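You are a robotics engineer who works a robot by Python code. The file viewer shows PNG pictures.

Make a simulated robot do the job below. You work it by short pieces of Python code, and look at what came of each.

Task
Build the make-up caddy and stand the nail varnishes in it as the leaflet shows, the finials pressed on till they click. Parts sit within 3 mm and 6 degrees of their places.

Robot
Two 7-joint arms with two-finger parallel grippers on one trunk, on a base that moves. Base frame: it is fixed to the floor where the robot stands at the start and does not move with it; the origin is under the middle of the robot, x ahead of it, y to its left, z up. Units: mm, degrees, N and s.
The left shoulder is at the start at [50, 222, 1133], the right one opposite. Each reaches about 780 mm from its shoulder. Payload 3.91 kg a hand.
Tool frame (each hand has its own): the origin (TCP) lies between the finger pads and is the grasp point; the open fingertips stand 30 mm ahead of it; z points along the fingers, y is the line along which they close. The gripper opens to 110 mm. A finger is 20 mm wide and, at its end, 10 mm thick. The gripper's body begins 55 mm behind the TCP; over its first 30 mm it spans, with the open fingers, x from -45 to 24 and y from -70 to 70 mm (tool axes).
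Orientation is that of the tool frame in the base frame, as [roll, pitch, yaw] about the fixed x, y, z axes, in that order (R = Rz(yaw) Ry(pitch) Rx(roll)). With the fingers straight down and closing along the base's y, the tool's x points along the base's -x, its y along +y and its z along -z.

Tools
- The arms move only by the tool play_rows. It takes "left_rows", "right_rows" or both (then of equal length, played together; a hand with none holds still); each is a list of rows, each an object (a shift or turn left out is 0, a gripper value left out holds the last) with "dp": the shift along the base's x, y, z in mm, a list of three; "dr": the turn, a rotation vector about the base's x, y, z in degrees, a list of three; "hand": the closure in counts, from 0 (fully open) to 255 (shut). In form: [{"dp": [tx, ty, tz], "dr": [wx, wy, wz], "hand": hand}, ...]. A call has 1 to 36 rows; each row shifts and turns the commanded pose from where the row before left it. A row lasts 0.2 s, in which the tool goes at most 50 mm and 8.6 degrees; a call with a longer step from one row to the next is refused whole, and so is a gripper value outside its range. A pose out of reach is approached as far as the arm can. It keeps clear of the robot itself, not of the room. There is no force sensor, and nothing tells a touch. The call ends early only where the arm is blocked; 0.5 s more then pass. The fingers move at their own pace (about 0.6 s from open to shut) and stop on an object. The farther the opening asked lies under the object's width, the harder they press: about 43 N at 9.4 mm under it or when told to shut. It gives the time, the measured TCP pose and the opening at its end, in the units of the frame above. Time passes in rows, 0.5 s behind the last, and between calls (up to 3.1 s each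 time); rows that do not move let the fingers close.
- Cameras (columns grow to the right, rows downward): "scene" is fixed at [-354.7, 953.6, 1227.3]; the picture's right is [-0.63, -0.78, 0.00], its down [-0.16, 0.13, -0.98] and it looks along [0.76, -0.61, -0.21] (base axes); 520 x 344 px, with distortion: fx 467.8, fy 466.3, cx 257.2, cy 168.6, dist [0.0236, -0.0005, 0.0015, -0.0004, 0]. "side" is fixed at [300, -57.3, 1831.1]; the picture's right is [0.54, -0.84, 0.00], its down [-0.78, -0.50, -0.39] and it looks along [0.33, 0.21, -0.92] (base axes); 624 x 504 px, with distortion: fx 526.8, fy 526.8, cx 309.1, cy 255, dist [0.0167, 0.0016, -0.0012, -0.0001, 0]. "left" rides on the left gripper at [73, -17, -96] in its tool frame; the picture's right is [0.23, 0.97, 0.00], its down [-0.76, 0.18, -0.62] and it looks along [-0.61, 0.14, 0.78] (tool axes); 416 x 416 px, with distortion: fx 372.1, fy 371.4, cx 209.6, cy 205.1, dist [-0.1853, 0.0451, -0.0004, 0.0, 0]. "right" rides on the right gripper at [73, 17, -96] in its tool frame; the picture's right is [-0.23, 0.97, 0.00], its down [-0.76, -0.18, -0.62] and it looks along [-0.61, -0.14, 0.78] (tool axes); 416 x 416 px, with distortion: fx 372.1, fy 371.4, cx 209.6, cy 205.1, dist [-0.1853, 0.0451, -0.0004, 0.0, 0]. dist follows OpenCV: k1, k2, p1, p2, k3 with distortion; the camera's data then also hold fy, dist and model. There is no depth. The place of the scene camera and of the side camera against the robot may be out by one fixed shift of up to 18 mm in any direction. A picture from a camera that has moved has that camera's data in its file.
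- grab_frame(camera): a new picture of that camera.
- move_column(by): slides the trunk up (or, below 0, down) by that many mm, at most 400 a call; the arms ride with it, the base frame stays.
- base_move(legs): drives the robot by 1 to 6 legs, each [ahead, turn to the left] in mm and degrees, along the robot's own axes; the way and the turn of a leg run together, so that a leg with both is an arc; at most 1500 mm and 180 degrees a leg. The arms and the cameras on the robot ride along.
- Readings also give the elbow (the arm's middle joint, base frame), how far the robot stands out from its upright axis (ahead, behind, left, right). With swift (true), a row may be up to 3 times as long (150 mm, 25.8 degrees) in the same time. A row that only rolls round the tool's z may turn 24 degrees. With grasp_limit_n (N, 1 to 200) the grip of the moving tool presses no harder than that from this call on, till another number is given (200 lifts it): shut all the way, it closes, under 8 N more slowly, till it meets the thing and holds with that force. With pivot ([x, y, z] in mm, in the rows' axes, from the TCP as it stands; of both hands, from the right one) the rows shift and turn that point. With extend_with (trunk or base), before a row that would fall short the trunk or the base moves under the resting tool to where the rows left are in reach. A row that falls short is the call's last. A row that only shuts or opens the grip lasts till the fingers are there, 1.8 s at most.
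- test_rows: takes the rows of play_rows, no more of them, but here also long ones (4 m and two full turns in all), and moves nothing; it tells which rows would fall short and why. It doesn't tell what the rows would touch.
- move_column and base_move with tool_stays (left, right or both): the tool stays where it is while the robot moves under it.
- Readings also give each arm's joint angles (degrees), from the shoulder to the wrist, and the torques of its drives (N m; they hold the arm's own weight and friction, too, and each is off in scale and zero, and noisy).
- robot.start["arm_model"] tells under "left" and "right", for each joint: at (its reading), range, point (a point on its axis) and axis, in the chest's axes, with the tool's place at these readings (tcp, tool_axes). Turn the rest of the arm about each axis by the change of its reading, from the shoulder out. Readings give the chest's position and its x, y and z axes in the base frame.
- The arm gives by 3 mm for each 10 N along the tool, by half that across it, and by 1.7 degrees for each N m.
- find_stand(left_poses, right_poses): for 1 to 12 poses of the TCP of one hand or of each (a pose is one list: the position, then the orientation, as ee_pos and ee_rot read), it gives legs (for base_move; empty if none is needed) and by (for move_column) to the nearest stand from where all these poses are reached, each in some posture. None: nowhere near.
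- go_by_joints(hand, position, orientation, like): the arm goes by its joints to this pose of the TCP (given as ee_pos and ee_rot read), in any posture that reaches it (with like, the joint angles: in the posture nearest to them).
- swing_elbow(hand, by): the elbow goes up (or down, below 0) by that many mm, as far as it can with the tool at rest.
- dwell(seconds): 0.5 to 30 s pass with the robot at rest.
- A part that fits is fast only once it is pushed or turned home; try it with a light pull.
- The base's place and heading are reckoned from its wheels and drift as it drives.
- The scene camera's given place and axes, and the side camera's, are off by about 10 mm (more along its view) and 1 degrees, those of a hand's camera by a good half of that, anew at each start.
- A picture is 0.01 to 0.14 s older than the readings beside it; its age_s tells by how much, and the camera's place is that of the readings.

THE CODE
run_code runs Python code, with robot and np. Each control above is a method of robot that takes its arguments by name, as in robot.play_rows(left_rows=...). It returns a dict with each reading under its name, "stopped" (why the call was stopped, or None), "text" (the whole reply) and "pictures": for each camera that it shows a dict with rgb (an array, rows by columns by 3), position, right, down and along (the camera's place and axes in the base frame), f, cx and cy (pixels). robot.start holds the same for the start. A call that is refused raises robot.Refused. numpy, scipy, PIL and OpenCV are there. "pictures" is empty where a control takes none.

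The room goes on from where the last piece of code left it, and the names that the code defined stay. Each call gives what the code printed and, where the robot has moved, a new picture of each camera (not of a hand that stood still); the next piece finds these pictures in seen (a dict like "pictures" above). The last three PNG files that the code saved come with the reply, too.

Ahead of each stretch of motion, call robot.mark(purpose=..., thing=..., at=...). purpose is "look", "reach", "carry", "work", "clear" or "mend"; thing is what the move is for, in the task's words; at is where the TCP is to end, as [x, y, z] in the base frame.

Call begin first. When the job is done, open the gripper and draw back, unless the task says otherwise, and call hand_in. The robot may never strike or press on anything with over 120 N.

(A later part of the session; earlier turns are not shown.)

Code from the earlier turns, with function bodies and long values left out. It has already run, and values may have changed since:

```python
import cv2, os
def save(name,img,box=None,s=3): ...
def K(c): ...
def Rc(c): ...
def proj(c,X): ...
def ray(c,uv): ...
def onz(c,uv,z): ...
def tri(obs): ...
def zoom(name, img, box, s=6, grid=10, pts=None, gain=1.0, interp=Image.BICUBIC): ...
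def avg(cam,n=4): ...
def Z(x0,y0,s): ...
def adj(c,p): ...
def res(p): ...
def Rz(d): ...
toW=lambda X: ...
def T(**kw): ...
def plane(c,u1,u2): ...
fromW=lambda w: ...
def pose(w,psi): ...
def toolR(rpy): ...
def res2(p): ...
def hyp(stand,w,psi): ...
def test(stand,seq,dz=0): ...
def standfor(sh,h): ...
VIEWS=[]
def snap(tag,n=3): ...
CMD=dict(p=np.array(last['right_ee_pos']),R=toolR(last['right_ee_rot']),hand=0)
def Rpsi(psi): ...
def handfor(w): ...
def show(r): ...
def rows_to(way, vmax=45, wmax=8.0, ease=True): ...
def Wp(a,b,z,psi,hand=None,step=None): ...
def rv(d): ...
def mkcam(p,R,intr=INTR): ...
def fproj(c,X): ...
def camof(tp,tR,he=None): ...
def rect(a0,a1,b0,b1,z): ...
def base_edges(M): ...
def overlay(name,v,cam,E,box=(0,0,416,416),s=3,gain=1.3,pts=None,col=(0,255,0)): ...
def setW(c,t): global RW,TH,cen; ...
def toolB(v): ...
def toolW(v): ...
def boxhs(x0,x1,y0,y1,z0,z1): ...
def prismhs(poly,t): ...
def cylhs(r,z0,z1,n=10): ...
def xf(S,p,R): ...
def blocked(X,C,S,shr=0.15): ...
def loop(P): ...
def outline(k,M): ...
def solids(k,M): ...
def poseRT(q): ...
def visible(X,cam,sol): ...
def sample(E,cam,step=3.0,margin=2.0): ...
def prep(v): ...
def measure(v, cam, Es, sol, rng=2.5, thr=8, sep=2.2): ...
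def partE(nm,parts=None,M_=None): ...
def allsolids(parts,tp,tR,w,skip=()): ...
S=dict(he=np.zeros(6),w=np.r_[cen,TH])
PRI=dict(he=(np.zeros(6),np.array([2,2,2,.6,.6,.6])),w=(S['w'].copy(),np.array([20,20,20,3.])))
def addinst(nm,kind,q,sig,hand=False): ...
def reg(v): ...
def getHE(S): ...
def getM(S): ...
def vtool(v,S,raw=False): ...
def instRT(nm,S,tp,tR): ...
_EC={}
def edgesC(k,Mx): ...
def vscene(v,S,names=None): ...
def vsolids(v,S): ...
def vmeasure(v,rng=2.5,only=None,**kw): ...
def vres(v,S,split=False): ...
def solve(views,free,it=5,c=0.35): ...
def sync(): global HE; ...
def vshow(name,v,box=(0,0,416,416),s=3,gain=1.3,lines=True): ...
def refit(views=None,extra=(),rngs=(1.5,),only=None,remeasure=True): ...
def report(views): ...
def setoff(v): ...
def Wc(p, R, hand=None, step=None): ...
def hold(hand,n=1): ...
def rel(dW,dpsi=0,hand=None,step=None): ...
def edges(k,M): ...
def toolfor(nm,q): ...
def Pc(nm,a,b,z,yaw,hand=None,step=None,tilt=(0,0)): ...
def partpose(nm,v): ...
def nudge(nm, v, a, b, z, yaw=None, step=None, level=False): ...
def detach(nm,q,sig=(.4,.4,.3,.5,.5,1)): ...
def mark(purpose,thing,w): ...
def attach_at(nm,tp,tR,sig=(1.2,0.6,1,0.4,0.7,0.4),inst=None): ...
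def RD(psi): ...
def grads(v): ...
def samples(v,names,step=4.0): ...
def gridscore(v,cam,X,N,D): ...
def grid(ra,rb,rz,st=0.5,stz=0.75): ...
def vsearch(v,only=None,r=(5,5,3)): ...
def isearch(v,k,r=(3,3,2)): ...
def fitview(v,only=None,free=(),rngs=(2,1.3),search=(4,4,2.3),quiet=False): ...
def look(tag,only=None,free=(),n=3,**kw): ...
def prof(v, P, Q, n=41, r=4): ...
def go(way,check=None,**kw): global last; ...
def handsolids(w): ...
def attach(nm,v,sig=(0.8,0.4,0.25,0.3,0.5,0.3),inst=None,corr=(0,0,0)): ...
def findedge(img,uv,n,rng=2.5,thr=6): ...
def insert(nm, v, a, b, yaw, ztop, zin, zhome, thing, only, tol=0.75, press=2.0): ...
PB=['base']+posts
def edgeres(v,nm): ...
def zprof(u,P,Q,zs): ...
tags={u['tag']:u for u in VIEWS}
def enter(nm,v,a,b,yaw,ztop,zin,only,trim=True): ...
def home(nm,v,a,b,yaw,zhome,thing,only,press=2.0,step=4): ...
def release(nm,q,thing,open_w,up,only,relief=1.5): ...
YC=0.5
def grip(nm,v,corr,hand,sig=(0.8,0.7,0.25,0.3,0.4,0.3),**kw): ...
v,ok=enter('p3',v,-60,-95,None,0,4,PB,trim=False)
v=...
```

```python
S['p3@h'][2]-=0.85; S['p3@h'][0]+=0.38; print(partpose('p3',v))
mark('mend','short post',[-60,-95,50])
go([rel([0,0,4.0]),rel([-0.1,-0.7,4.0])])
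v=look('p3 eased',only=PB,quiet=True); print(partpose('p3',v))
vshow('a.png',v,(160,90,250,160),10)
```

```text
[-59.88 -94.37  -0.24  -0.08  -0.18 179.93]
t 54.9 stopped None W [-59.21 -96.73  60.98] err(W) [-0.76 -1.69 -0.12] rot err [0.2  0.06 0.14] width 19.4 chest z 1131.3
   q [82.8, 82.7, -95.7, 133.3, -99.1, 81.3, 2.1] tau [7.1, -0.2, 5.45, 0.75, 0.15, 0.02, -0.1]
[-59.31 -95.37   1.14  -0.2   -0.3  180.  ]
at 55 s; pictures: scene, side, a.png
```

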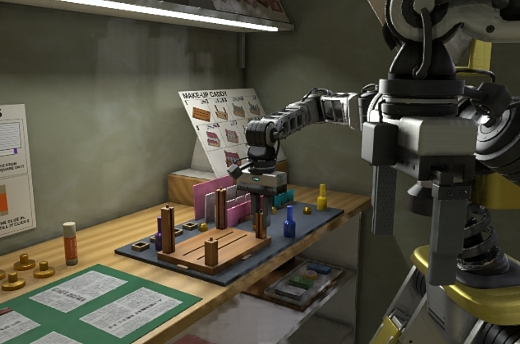

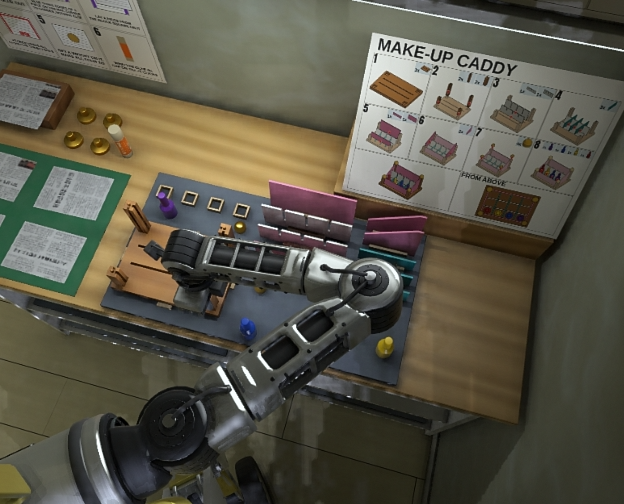

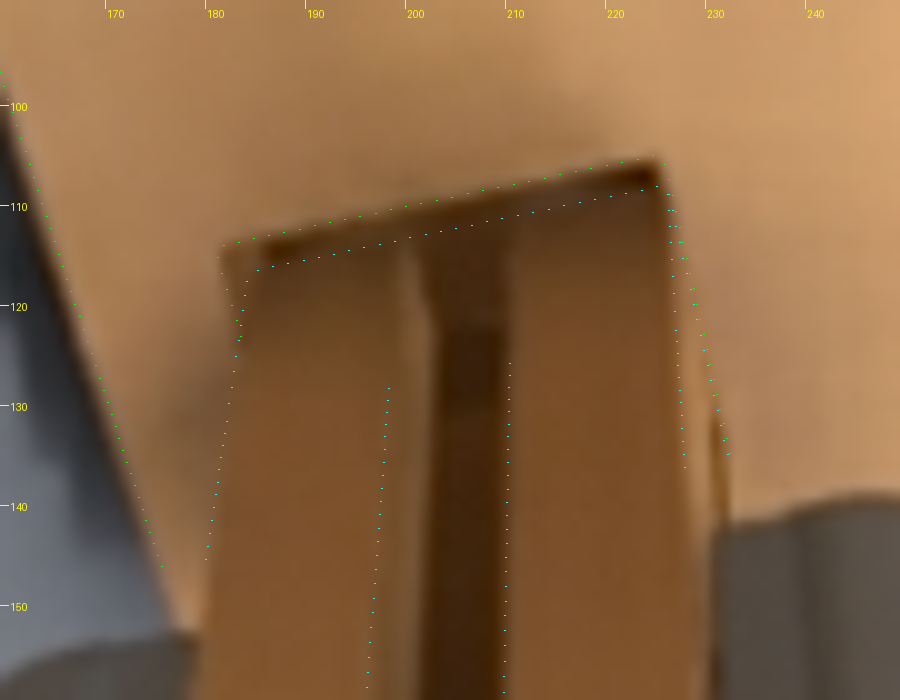

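```python
v,ok=enter('p3',v,-59.85,-95.15,None,0,3.5,PB)
if ok:
    v=home('p3',v,-60,-95,-180,-10.2,'short post',PB,press=2.0)
    assert partpose('p3',v)[2]<-9.3
    v=release('p3',[-60,-95,-10.2,0,0,-180],'short post',38,60,PB)
vshow('a.png',v,s=3)
```

```text
t 55.9 stopped None W [-60.06 -95.49  57.68] err(W) [-1.07 -0.67  1.23] rot err [0.2  0.06 0.14] width 19.4 chest z 1131.3
   q [82.1, 82.3, -96.0, 133.1, -99.9, 80.7, 2.5] tau [6.41, -0.6, 5.41, 0.52, 0.17, -0.06, -0.17]
in [ -60.07  -94.59   -3.81   -0.07   -0.27 -179.96]
t 56.8 stopped None W [-60.38 -95.8   49.48] err(W) [-1.45 -0.58  1.42] rot err [ 0.1  -0.03  0.04] width 19.4 chest z 1131.4
   q [81.2, 82.0, -96.6, 132.8, -101.1, 79.6, 2.6] tau [6.26, -0.79, 4.28, 0.71, 0.03, 0.01, -0.08]
home [ -59.95  -94.54  -10.39   -0.17   -0.16 -179.98]
t 58.5 stopped None W [-59.68 -96.57 109.18] err(W) [-0.76 -1.34  1.12] rot err [ 0.1  -0.03  0.04] width 38.4 chest z 1131.3
   q [87.5, 83.7, -89.0, 134.6, -90.9, 89.1, 1.6] tau [6.35, -1.3, 5.39, -0.61, 0.08, -0.02, -0.08]
p3 left vis delta [-0.01 -0.63  0.44 -0.01  0.03  0.13] | tcp [-59.33 -96.25 110.17] | vis-cmd [-0.41 -1.02  2.11]
    {'base@0': (199, 0.12), 'p3@s': (60, 0.18), 'p4@s': (18, 0.1)}
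p3 stands at [ -59.92  -94.69  -10.35    0.39   -0.26 -179.92]
at 59 s; pictures: scene, right, side, a.png
```

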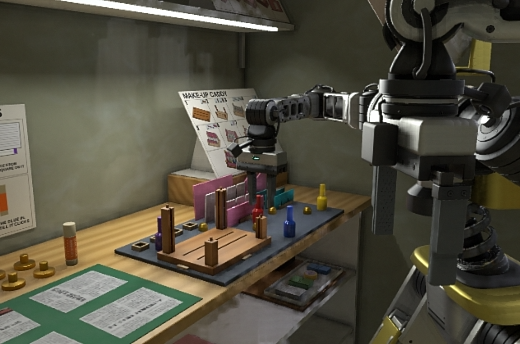

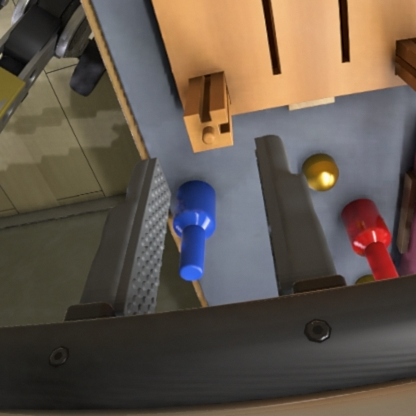

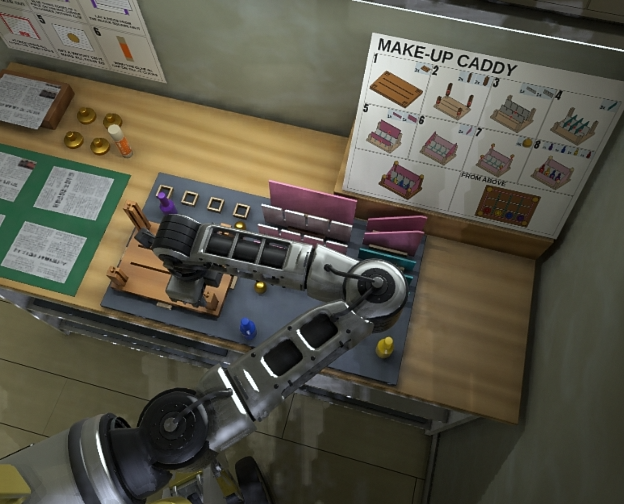

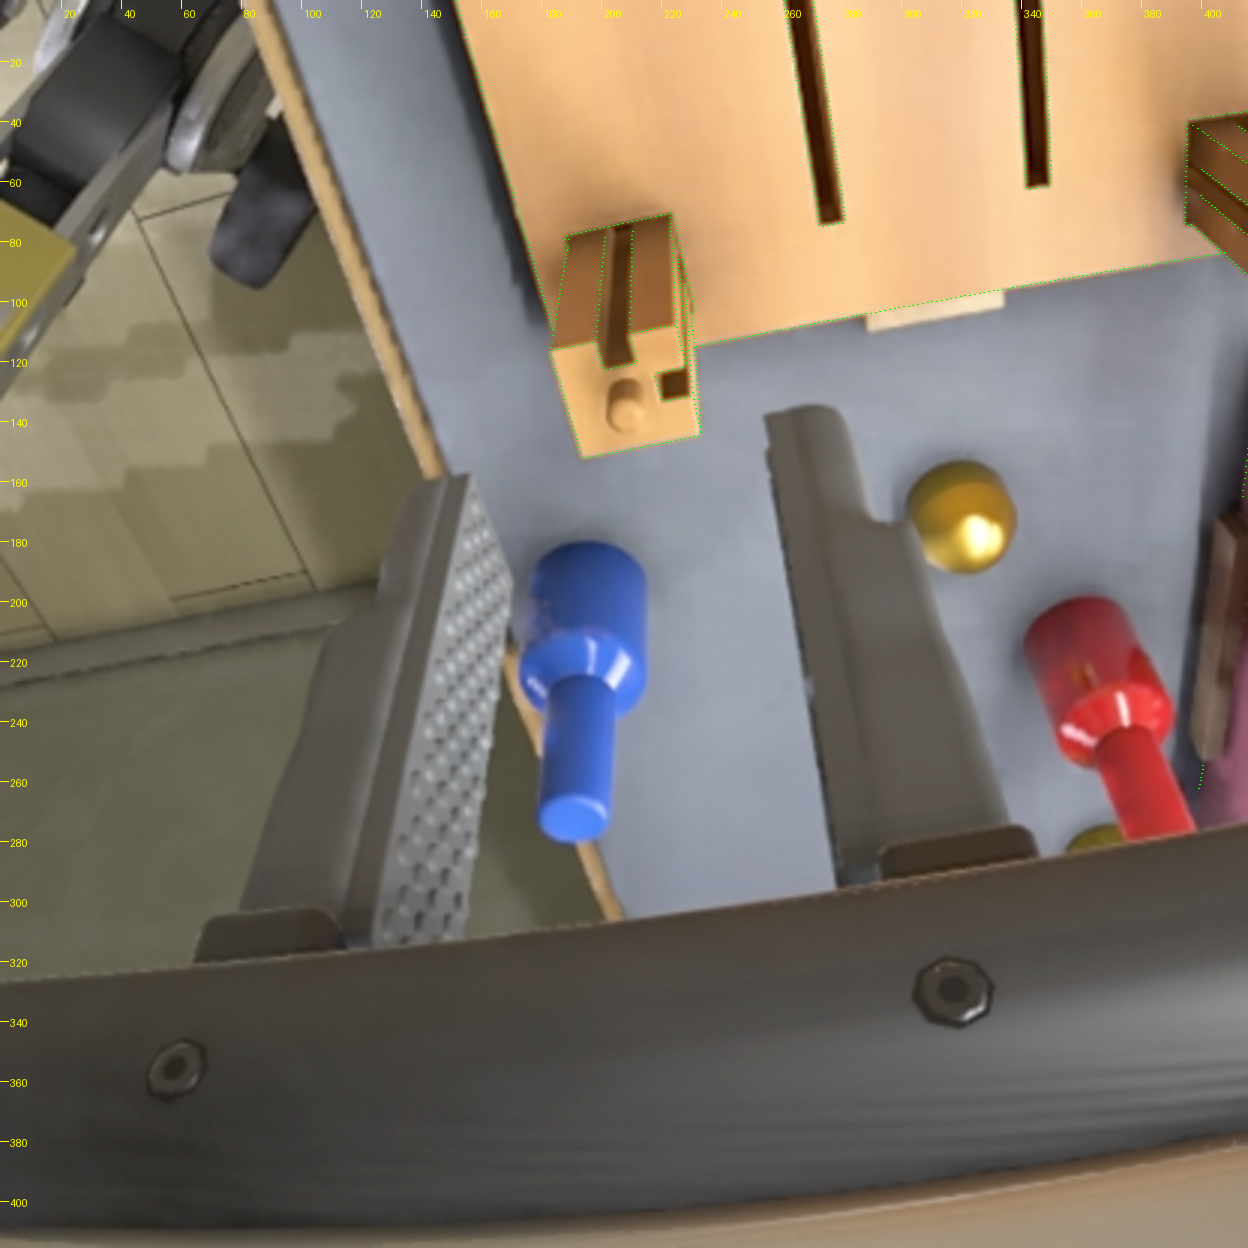

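```python
setoff(v)
S['t'][0]=4.0; PRI['t']=(np.array([4.]),np.array([.3])); S['nw'][0]=2.5; PRI['nw']=(np.array([2.5]),np.array([.3])); S['wL'][0]=92.5; PRI['wL']=(np.array([92.5]),np.array([.3])); S['kL'][0]=89.4; PRI['kL']=(np.array([89.4]),np.array([.3]))
S['pitch'][0]=47.5; sync()
mark('reach','low white divider',[112,-191,45])
go([Wc([5,-160,130],-90,step=40),Wc([55,-180,135],-90,step=40)])
v=look('to rack',only=PB)
go([Wc([112.3,-191,100],-90,handfor(15),step=25)])
v2=look('over wF',only=PB)
vshow('a.png',v,s=3); vshow('b.png',v2,s=3)
```

```text
t 60.0 stopped None W [  54.52 -180.96  133.08] err(W) [-0.89 -1.98  0.19] rot err [0.14 0.07 0.06] width 38.4 chest z 1131.3
   q [87.0, 93.3, -83.9, 112.9, -88.5, 92.7, -29.7] tau [5.57, -0.94, 6.25, -0.61, 0.04, -0.11, -0.09]
to rack vis delta [ 0.06 -0.43 -0.   -0.01 -0.    0.  ] | tcp [  54.14 -180.89  132.81] | vis-cmd [-1.27 -1.91 -0.08]
    {'base@0': (23, 0.09)}
t 61.0 stopped None W [ 110.29 -192.75   97.98] err(W) [-2.42 -2.78  0.09] rot err [0.14 0.07 0.06] width 15.4 chest z 1131.3
   q [82.9, 88.2, -86.3, 98.1, -90.5, 86.7, -39.4] tau [6.89, 0.67, 6.8, 0.05, -0.04, -0.17, -0.06]
over wF vis delta [ 0.    0.02 -0.    0.   -0.   -0.  ] | tcp [ 111.94 -192.68   97.31] | vis-cmd [-0.77 -2.71 -0.58]
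    {'base@0': (1, 0.01)}
at 61 s; pictures: scene, right, side, a.png, b.png
```

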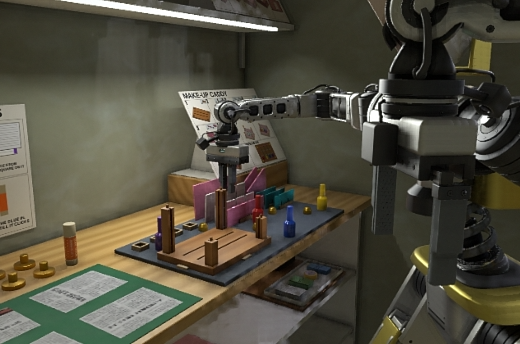

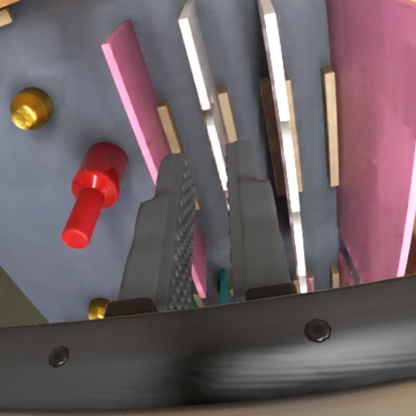

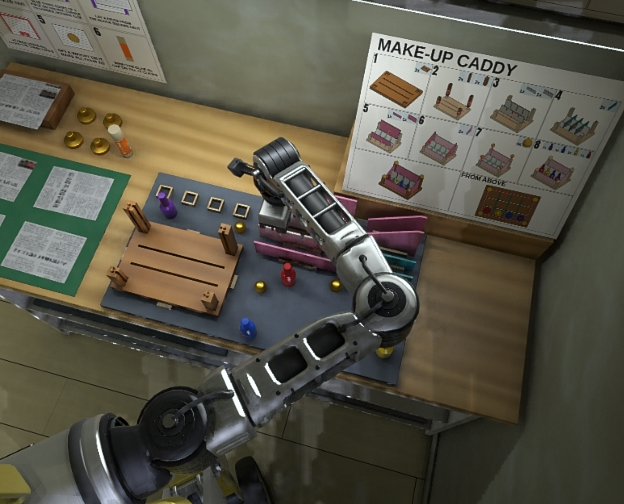

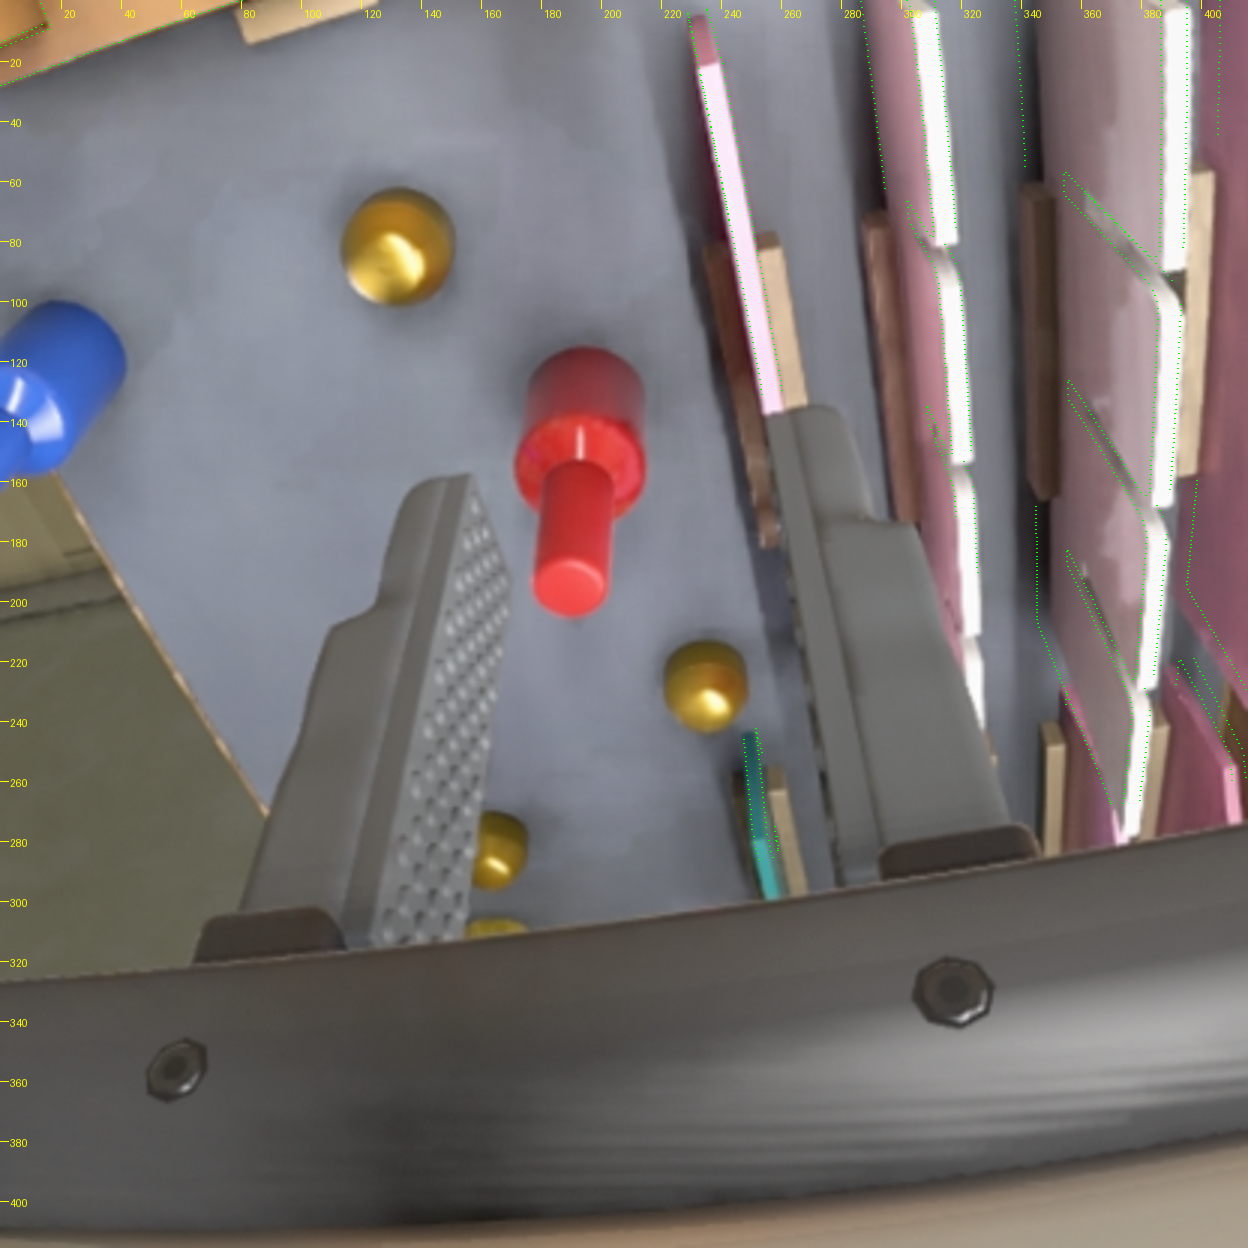

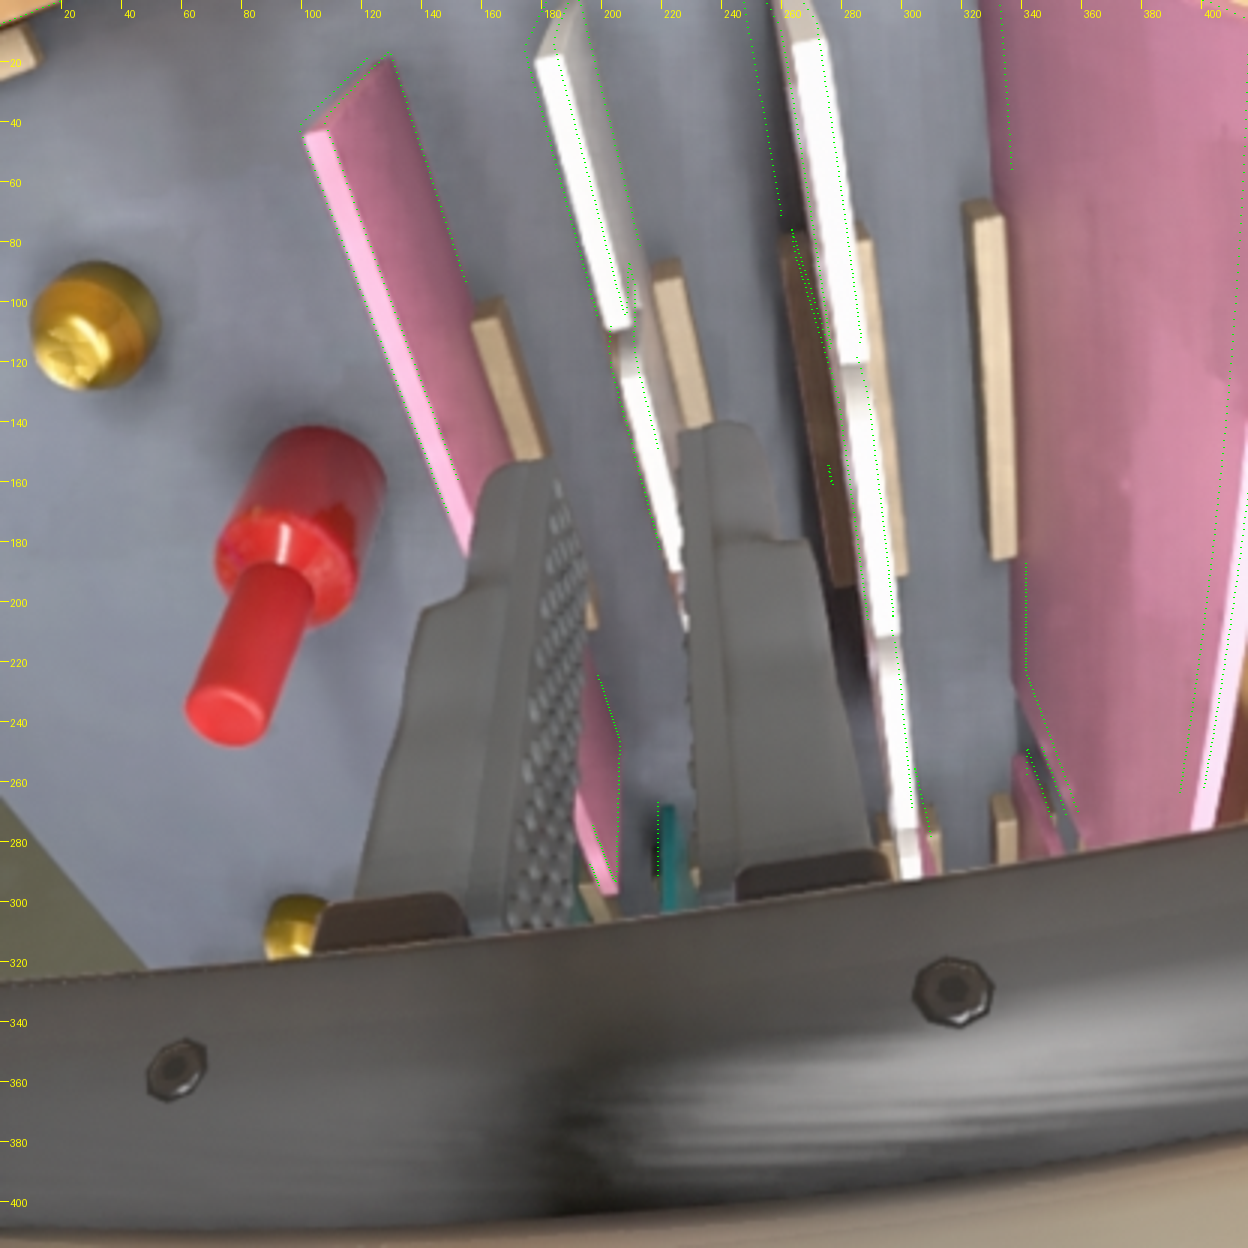

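```python
def score_inst(k,views,cands):
    q0=S[k].copy(); tot=np.zeros(len(cands)); n=0
    p0,R0=poseRT(q0)
    for u in views:
        if k not in u['inst'].values(): continue
        cam,X,N=samples(u,[k],4.0)
        if len(X)<5: continue
        L=(X-p0)@R0; gx,gy=grads(u); n+=len(X)
        UV=np.array([fproj(cam,L@poseRT(q0+d)[1].T+(q0+d)[:3]) for d in cands]).astype(np.float32)
        a=cv2.remap(gx,UV[...,0],UV[...,1],cv2.INTER_LINEAR); b=cv2.remap(gy,UV[...,0],UV[...,1],cv2.INTER_LINEAR)
        g=np.linalg.norm(a*N[None,:,0,None]+b*N[None,:,1,None],axis=2); tot+=(g/(g+8)).sum(1)
    return tot/max(n,1),n
def search_plate(k,views,ra=4,rl=6,rb=0):
    c=np.array([[a,b,0,l,0,0] for a in np.arange(-ra,ra+.1,.5) for l in np.arange(-rl,rl+.1,.5) for b in np.arange(-rb,rb+.1,1.)])
    sc,n=score_inst(k,views,c); j=sc.argmax(); S[k]+=c[j]; print(k,n,c[j],sc[j].round(2)); PRI[k]=(S[k].copy(),np.array([2,2,0.2,3,0.1,0.7]))
RV=[u for u in VIEWS if u['tag'] in('way2','way3','at p4','p4 hover','p4 low','p4 left','to rack','over wF','at p3','p3 left')]
LP=['kF','wF','wB','kB']
for nm in LP: search_plate(nm+'@0',RV)
for rng in(2.5,1.5,1.3):
    for u in RV: vmeasure(u,rng,PB+LP)
    sd=solve(RV,[n+'@0' for n in LP]+['kF','wF','wB','kB','t','wL','kL','nz','pitch']+[u['id'] for u in RV],c=max(.35,rng/4))
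sync()
for k in sd:
    if not k.startswith('v'): print(k,S[k],sd[k])
report(VIEWS[-2:])
vshow('a.png',VIEWS[-2],s=3); vshow('b.png',VIEWS[-1],s=3); vshow('c.png',tags['at p4'],(0,0,200,320),4)
```

```text
kF@0 380 [0. 0. 0. 0. 0. 0.] 0.78
wF@0 265 [0.5 0.  0.  0.  0.  0. ] 0.75
wB@0 438 [4. 0. 0. 2. 0. 0.] 0.66
kB@0 166 [-4.  0.  0. -4.  0.  0.] 0.65
kF@0 [  77.04 -229.12  -15.78    0.11   -0.01  -89.98] [0.17 0.37 0.19 0.2  0.1  0.08]
wF@0 [ 113.17 -230.73  -15.78    0.15   -0.    -90.  ] [0.21 0.37 0.2  0.16 0.1  0.1 ]
wB@0 [ 149.24 -230.65  -15.74    3.09    0.01  -89.98] [0.18 0.36 0.19 0.11 0.09 0.08]
kB@0 [ 184.99 -230.63  -15.76   -3.93    0.01  -90.03] [0.23 0.45 0.19 0.27 0.1  0.11]
kF [49.51] [0.42]
wF [54.51] [0.41]
wB [80.66] [0.42]
kB [98.51] [0.52]
t [3.8] [0.04]
wL [92.44] [0.25]
kL [89.47] [0.25]
nz [28.1] [1.5]
pitch [47.27] [0.29]
to rack      vis-cmd [-0.79 -1.84  0.47] [0.09 0.02 0.07] vis-ee [0.1  0.14 0.29] [-0.05 -0.04  0.02] vis-cam [ 0.54 -0.36  0.55 -0.    0.03  0.02]
over wF      vis-cmd [-0.95 -2.69 -0.37] [0.09 0.13 0.05] vis-ee [ 1.47  0.09 -0.45] [-0.05  0.06 -0.  ] vis-cam [-0.18  0.04  0.21  0.03 -0.02  0.04]
at 61 s; pictures: a.png, b.png, c.png
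```

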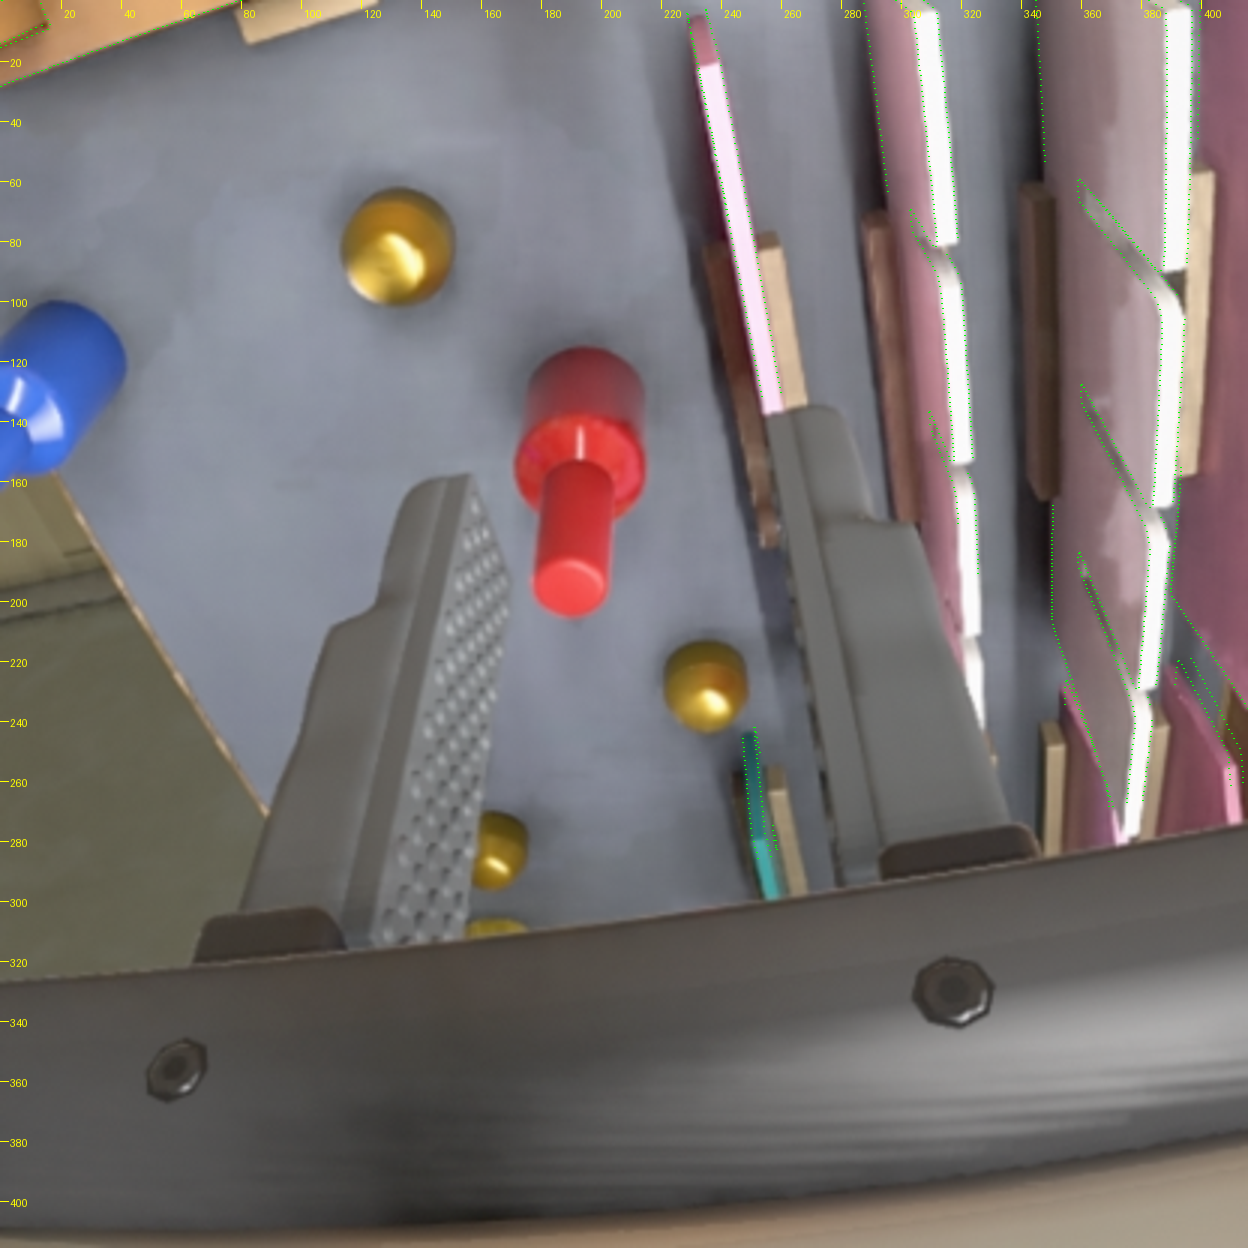

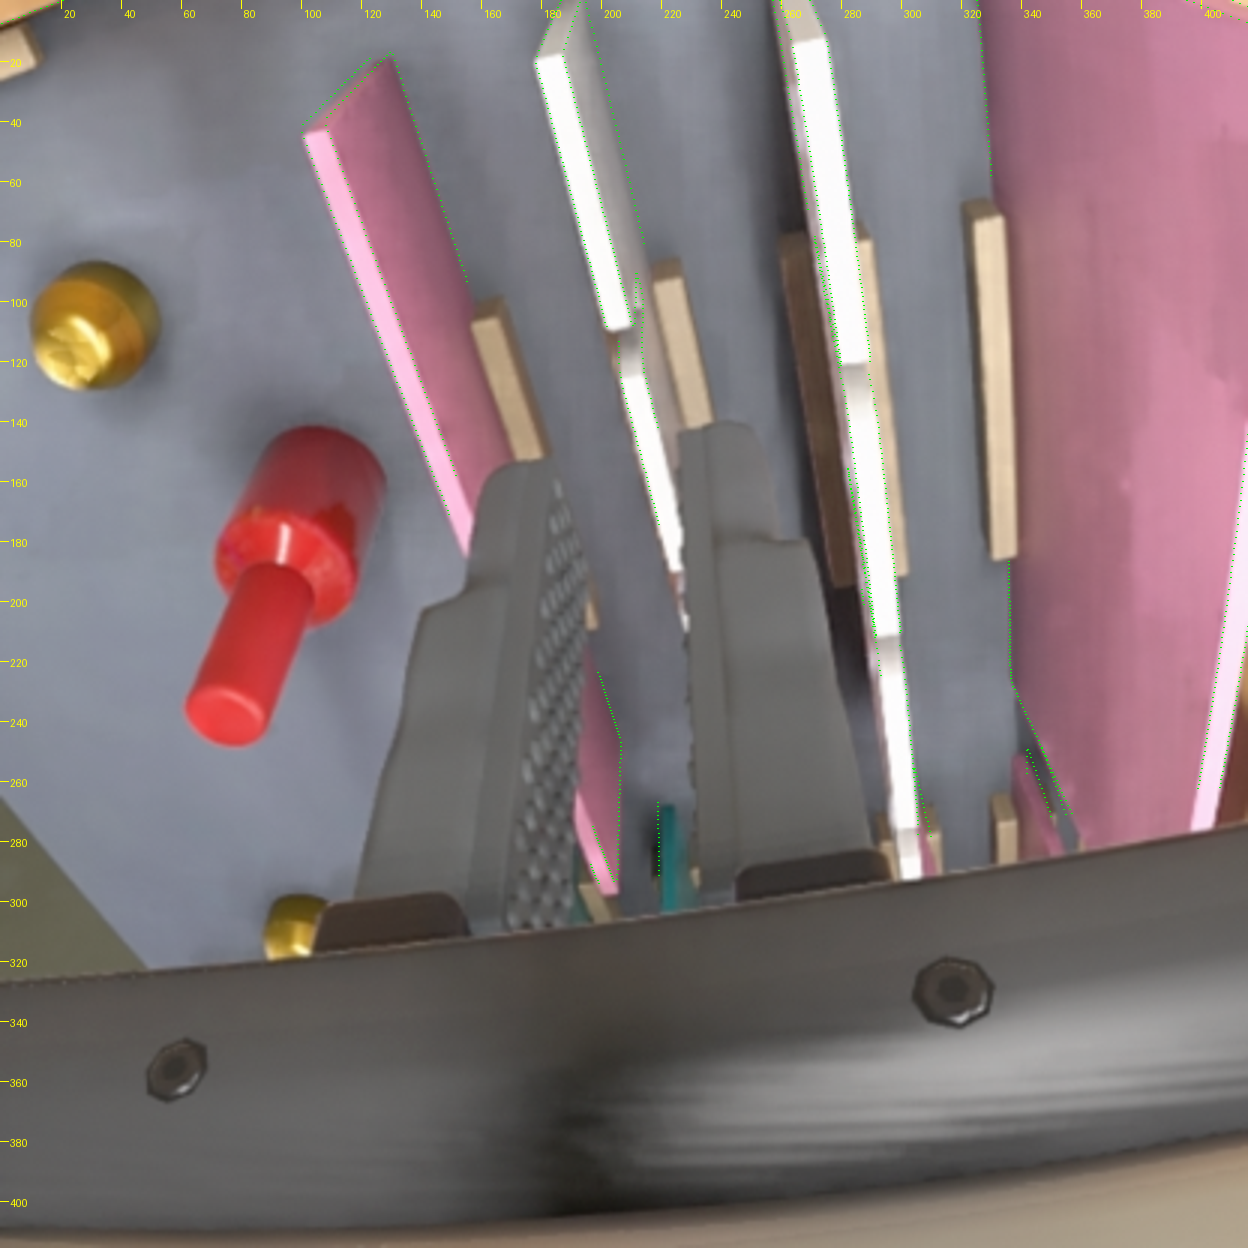

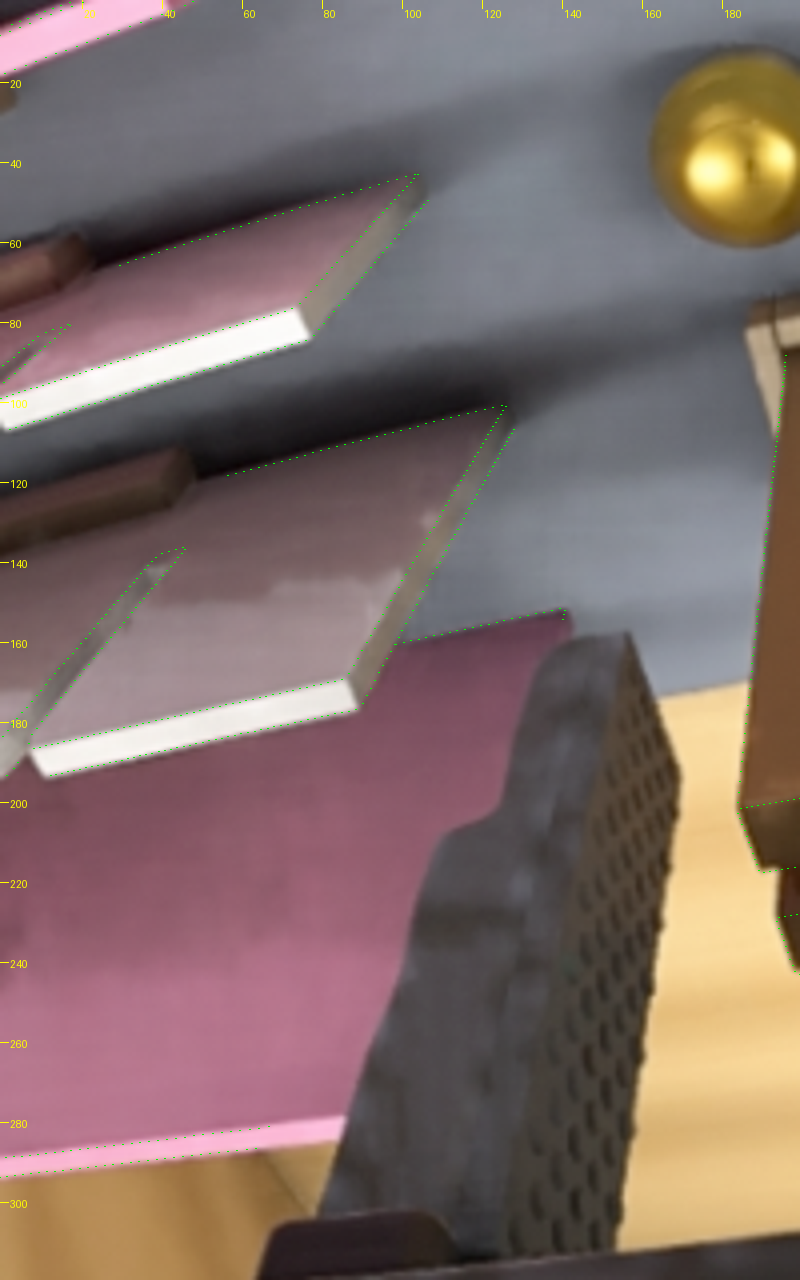

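```python
_edges2=edges
def edges(k,M):
    E=_edges2(k,M)
    if k in('wF','wB','kF','kB','teal','side'):
        P=outline(k,M); E=np.concatenate([E,np.array([((x,-M['t']/2,z),(x,M['t']/2,z)) for x,z in P],float)])
    return E
_EC.clear()
S['kF@0'][1]=-230.6; PRI['kF@0'][0][1]=-230.6
for rng in(2,1.3):
    for u in RV: vmeasure(u,rng,PB+LP)
    sd=solve(RV,[n+'@0' for n in LP]+['kF','wF','wB','kB','t','wL','kL','nz','pitch']+[u['id'] for u in RV],c=max(.35,rng/4))
sync()
for k in sd:
    if not k.startswith('v'): print(k,S[k],sd[k])
v=VIEWS[-1]; setoff(v)
q=S['wF@0']
go([Wc([q[0]-YC,q[1]+38,80],-90,step=25),Wc([q[0]-YC,q[1]+38,44.7],-90,step=18)])
v=look('at wF',only=PB+LP); vshow('a.png',v,s=3)
```

```text
kF@0 [  77.03 -230.36  -15.77    0.12    0.01  -90.01] [0.17 0.31 0.19 0.19 0.09 0.08]
wF@0 [ 113.19 -230.76  -15.78    0.16   -0.    -89.99] [0.2  0.33 0.2  0.16 0.1  0.09]
wB@0 [ 149.26 -230.62  -15.74    3.1     0.01  -89.96] [0.18 0.34 0.19 0.11 0.09 0.07]
kB@0 [ 185.01 -230.57  -15.76   -3.92    0.    -90.03] [0.22 0.42 0.19 0.25 0.1  0.1 ]
kF [49.5] [0.41]
wF [54.58] [0.39]
wB [80.71] [0.38]
kB [98.53] [0.5]
t [3.8] [0.04]
wL [92.48] [0.23]
kL [89.42] [0.24]
nz [28.04] [1.31]
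pitch [47.2] [0.24]
t 61.9 stopped None W [ 113.21 -191.63   45.48] err(W) [-0.44 -1.55  0.42] rot err [ 0.18  0.22 -0.03] width 15.4 chest z 1131.3
   q [77.1, 86.6, -89.7, 96.2, -92.1, 77.5, -39.4] tau [6.85, 0.79, 6.39, -0.91, 0.09, -0.16, -0.13]
at wF vis delta [ 0.38 -1.43 -0.23  0.01 -0.01 -0.02] | tcp [ 113.32 -192.16   45.62] | vis-cmd [-0.33 -2.07  0.56]
    {'base@0': (3, 0.47), 'kF@0': (112, 0.09), 'wF@0': (150, 0.15), 'wB@0': (177, 0.14), 'kB@0': (51, 0.13)}
at 62 s; pictures: scene, right, side, a.png
```

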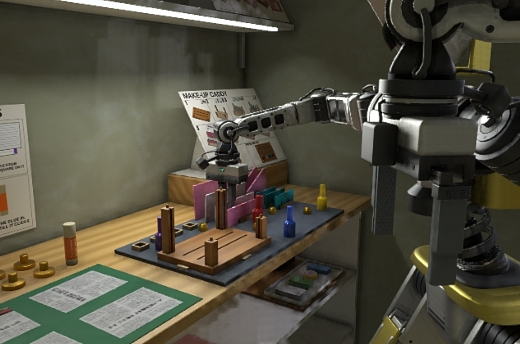

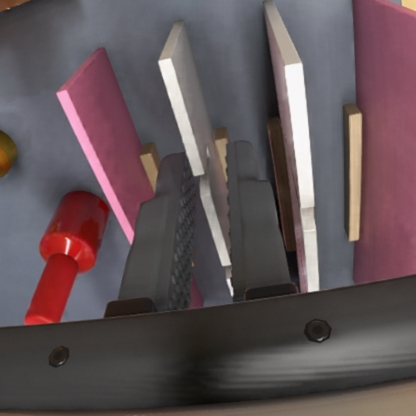

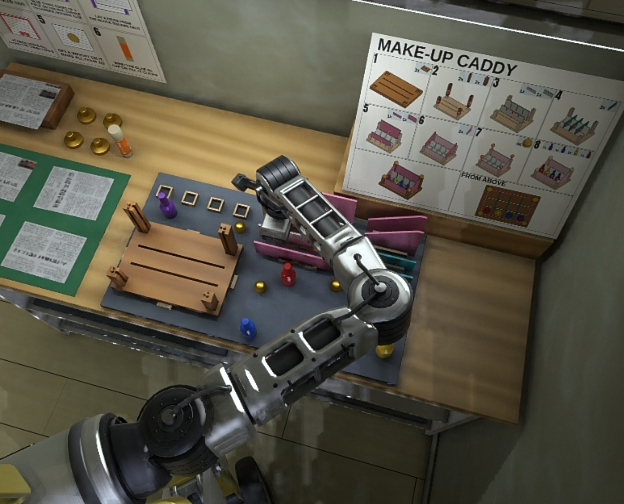

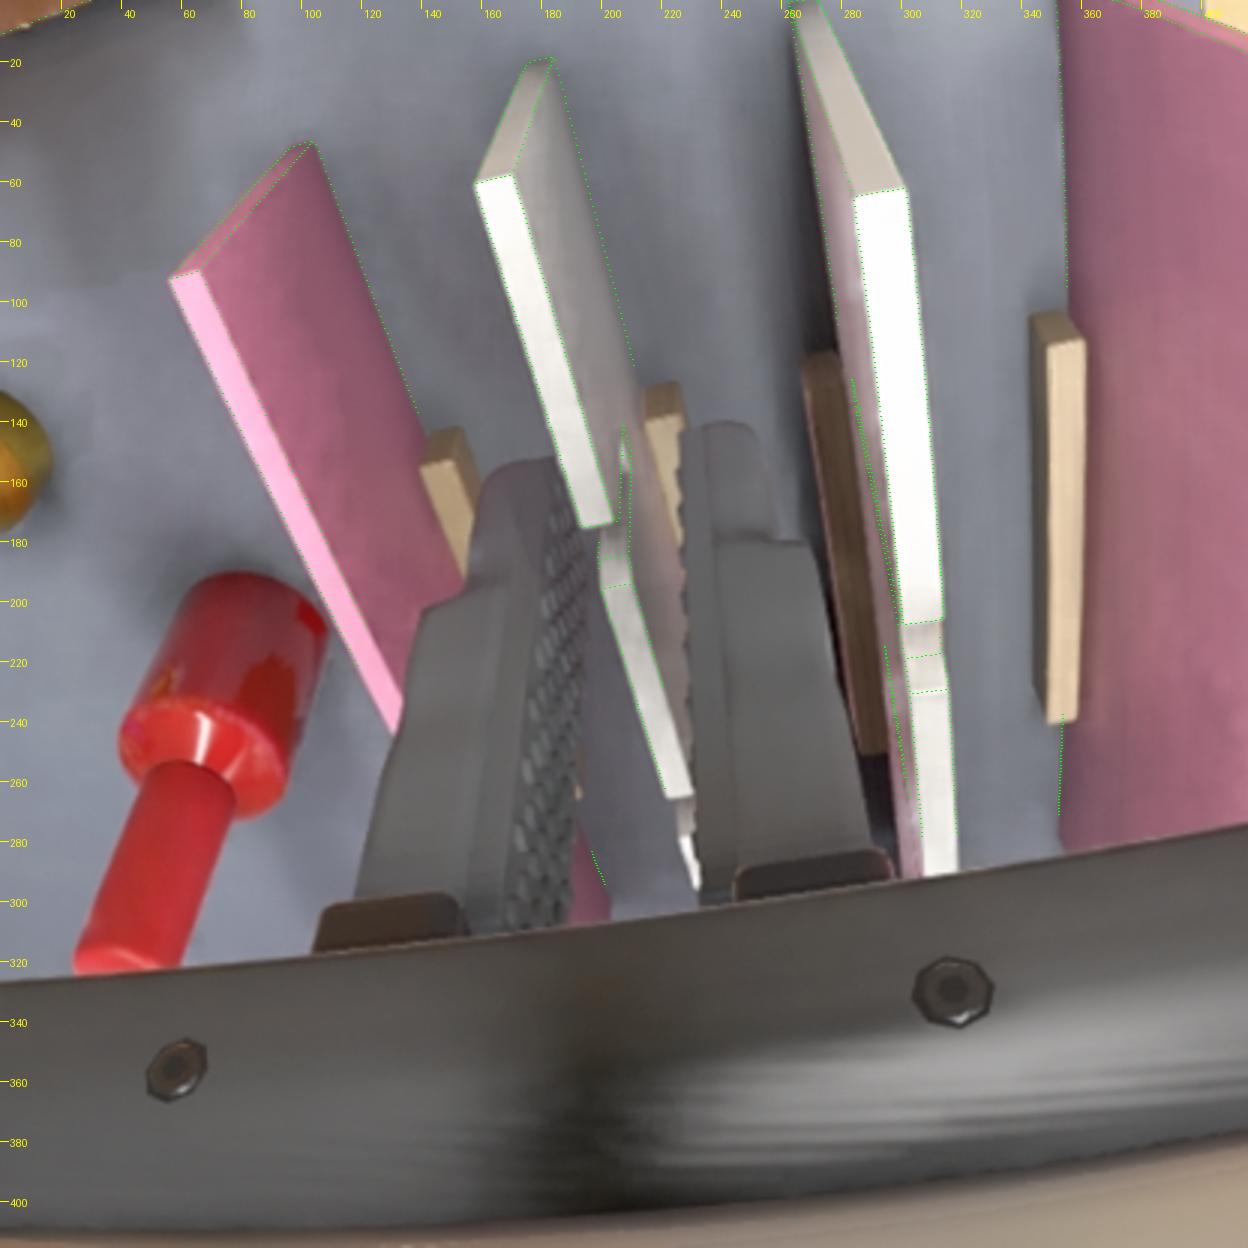

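```python
setoff(v)
grip('wF',v,[0,0,0],255,sig=(0.6,0.8,0.4,0.6,0.25,0.4))
mark('carry','low white divider',[-20,38,53])
go([rel([0,0,20],step=20),rel([-3,0,60],step=40),rel([-25,0,90],step=40)])
v=look('wF lifted',only=PB+LP,free=['wF@h']); print(S['wF@h']); vshow('a.png',v,s=3)
```

```text
t 62.5 stopped None W [ 112.8  -191.6    45.78] err(W) [-0.85 -1.51  0.72] rot err [ 0.18  0.12 -0.03] width 3.0 chest z 1131.3
   q [77.1, 86.5, -89.7, 96.2, -92.1, 77.5, -39.3] tau [6.55, 1.25, 6.21, -0.6, 0.1, 0.0, -0.15]
seen in hand [ -38.65    0.01   61.37 -179.78    0.05  179.88]
t 63.9 stopped None W [  86.21 -194.91  134.48] err(W) [-2.44 -4.82 -0.58] rot err [ 0.18  0.22 -0.03] width 3.0 chest z 1131.3
   q [83.6, 91.7, -80.6, 105.0, -88.9, 92.9, -35.8] tau [6.07, -0.15, 6.75, -0.43, 0.17, 0.06, -0.09]
wF lifted vis delta [ 0.02 -0.26  0.08  0.01  0.07  0.  ] | tcp [  86.26 -193.5   133.72] | vis-cmd [-2.39 -3.42 -1.34]
    {'kF@0': (13, 0.25), 'wF@h': (102, 0.15), 'wB@0': (199, 0.14), 'kB@0': (52, 0.16)}
[ -39.16    0.26   61.27 -180.34   -0.04  179.89]
at 64 s; pictures: scene, right, side, a.png
```

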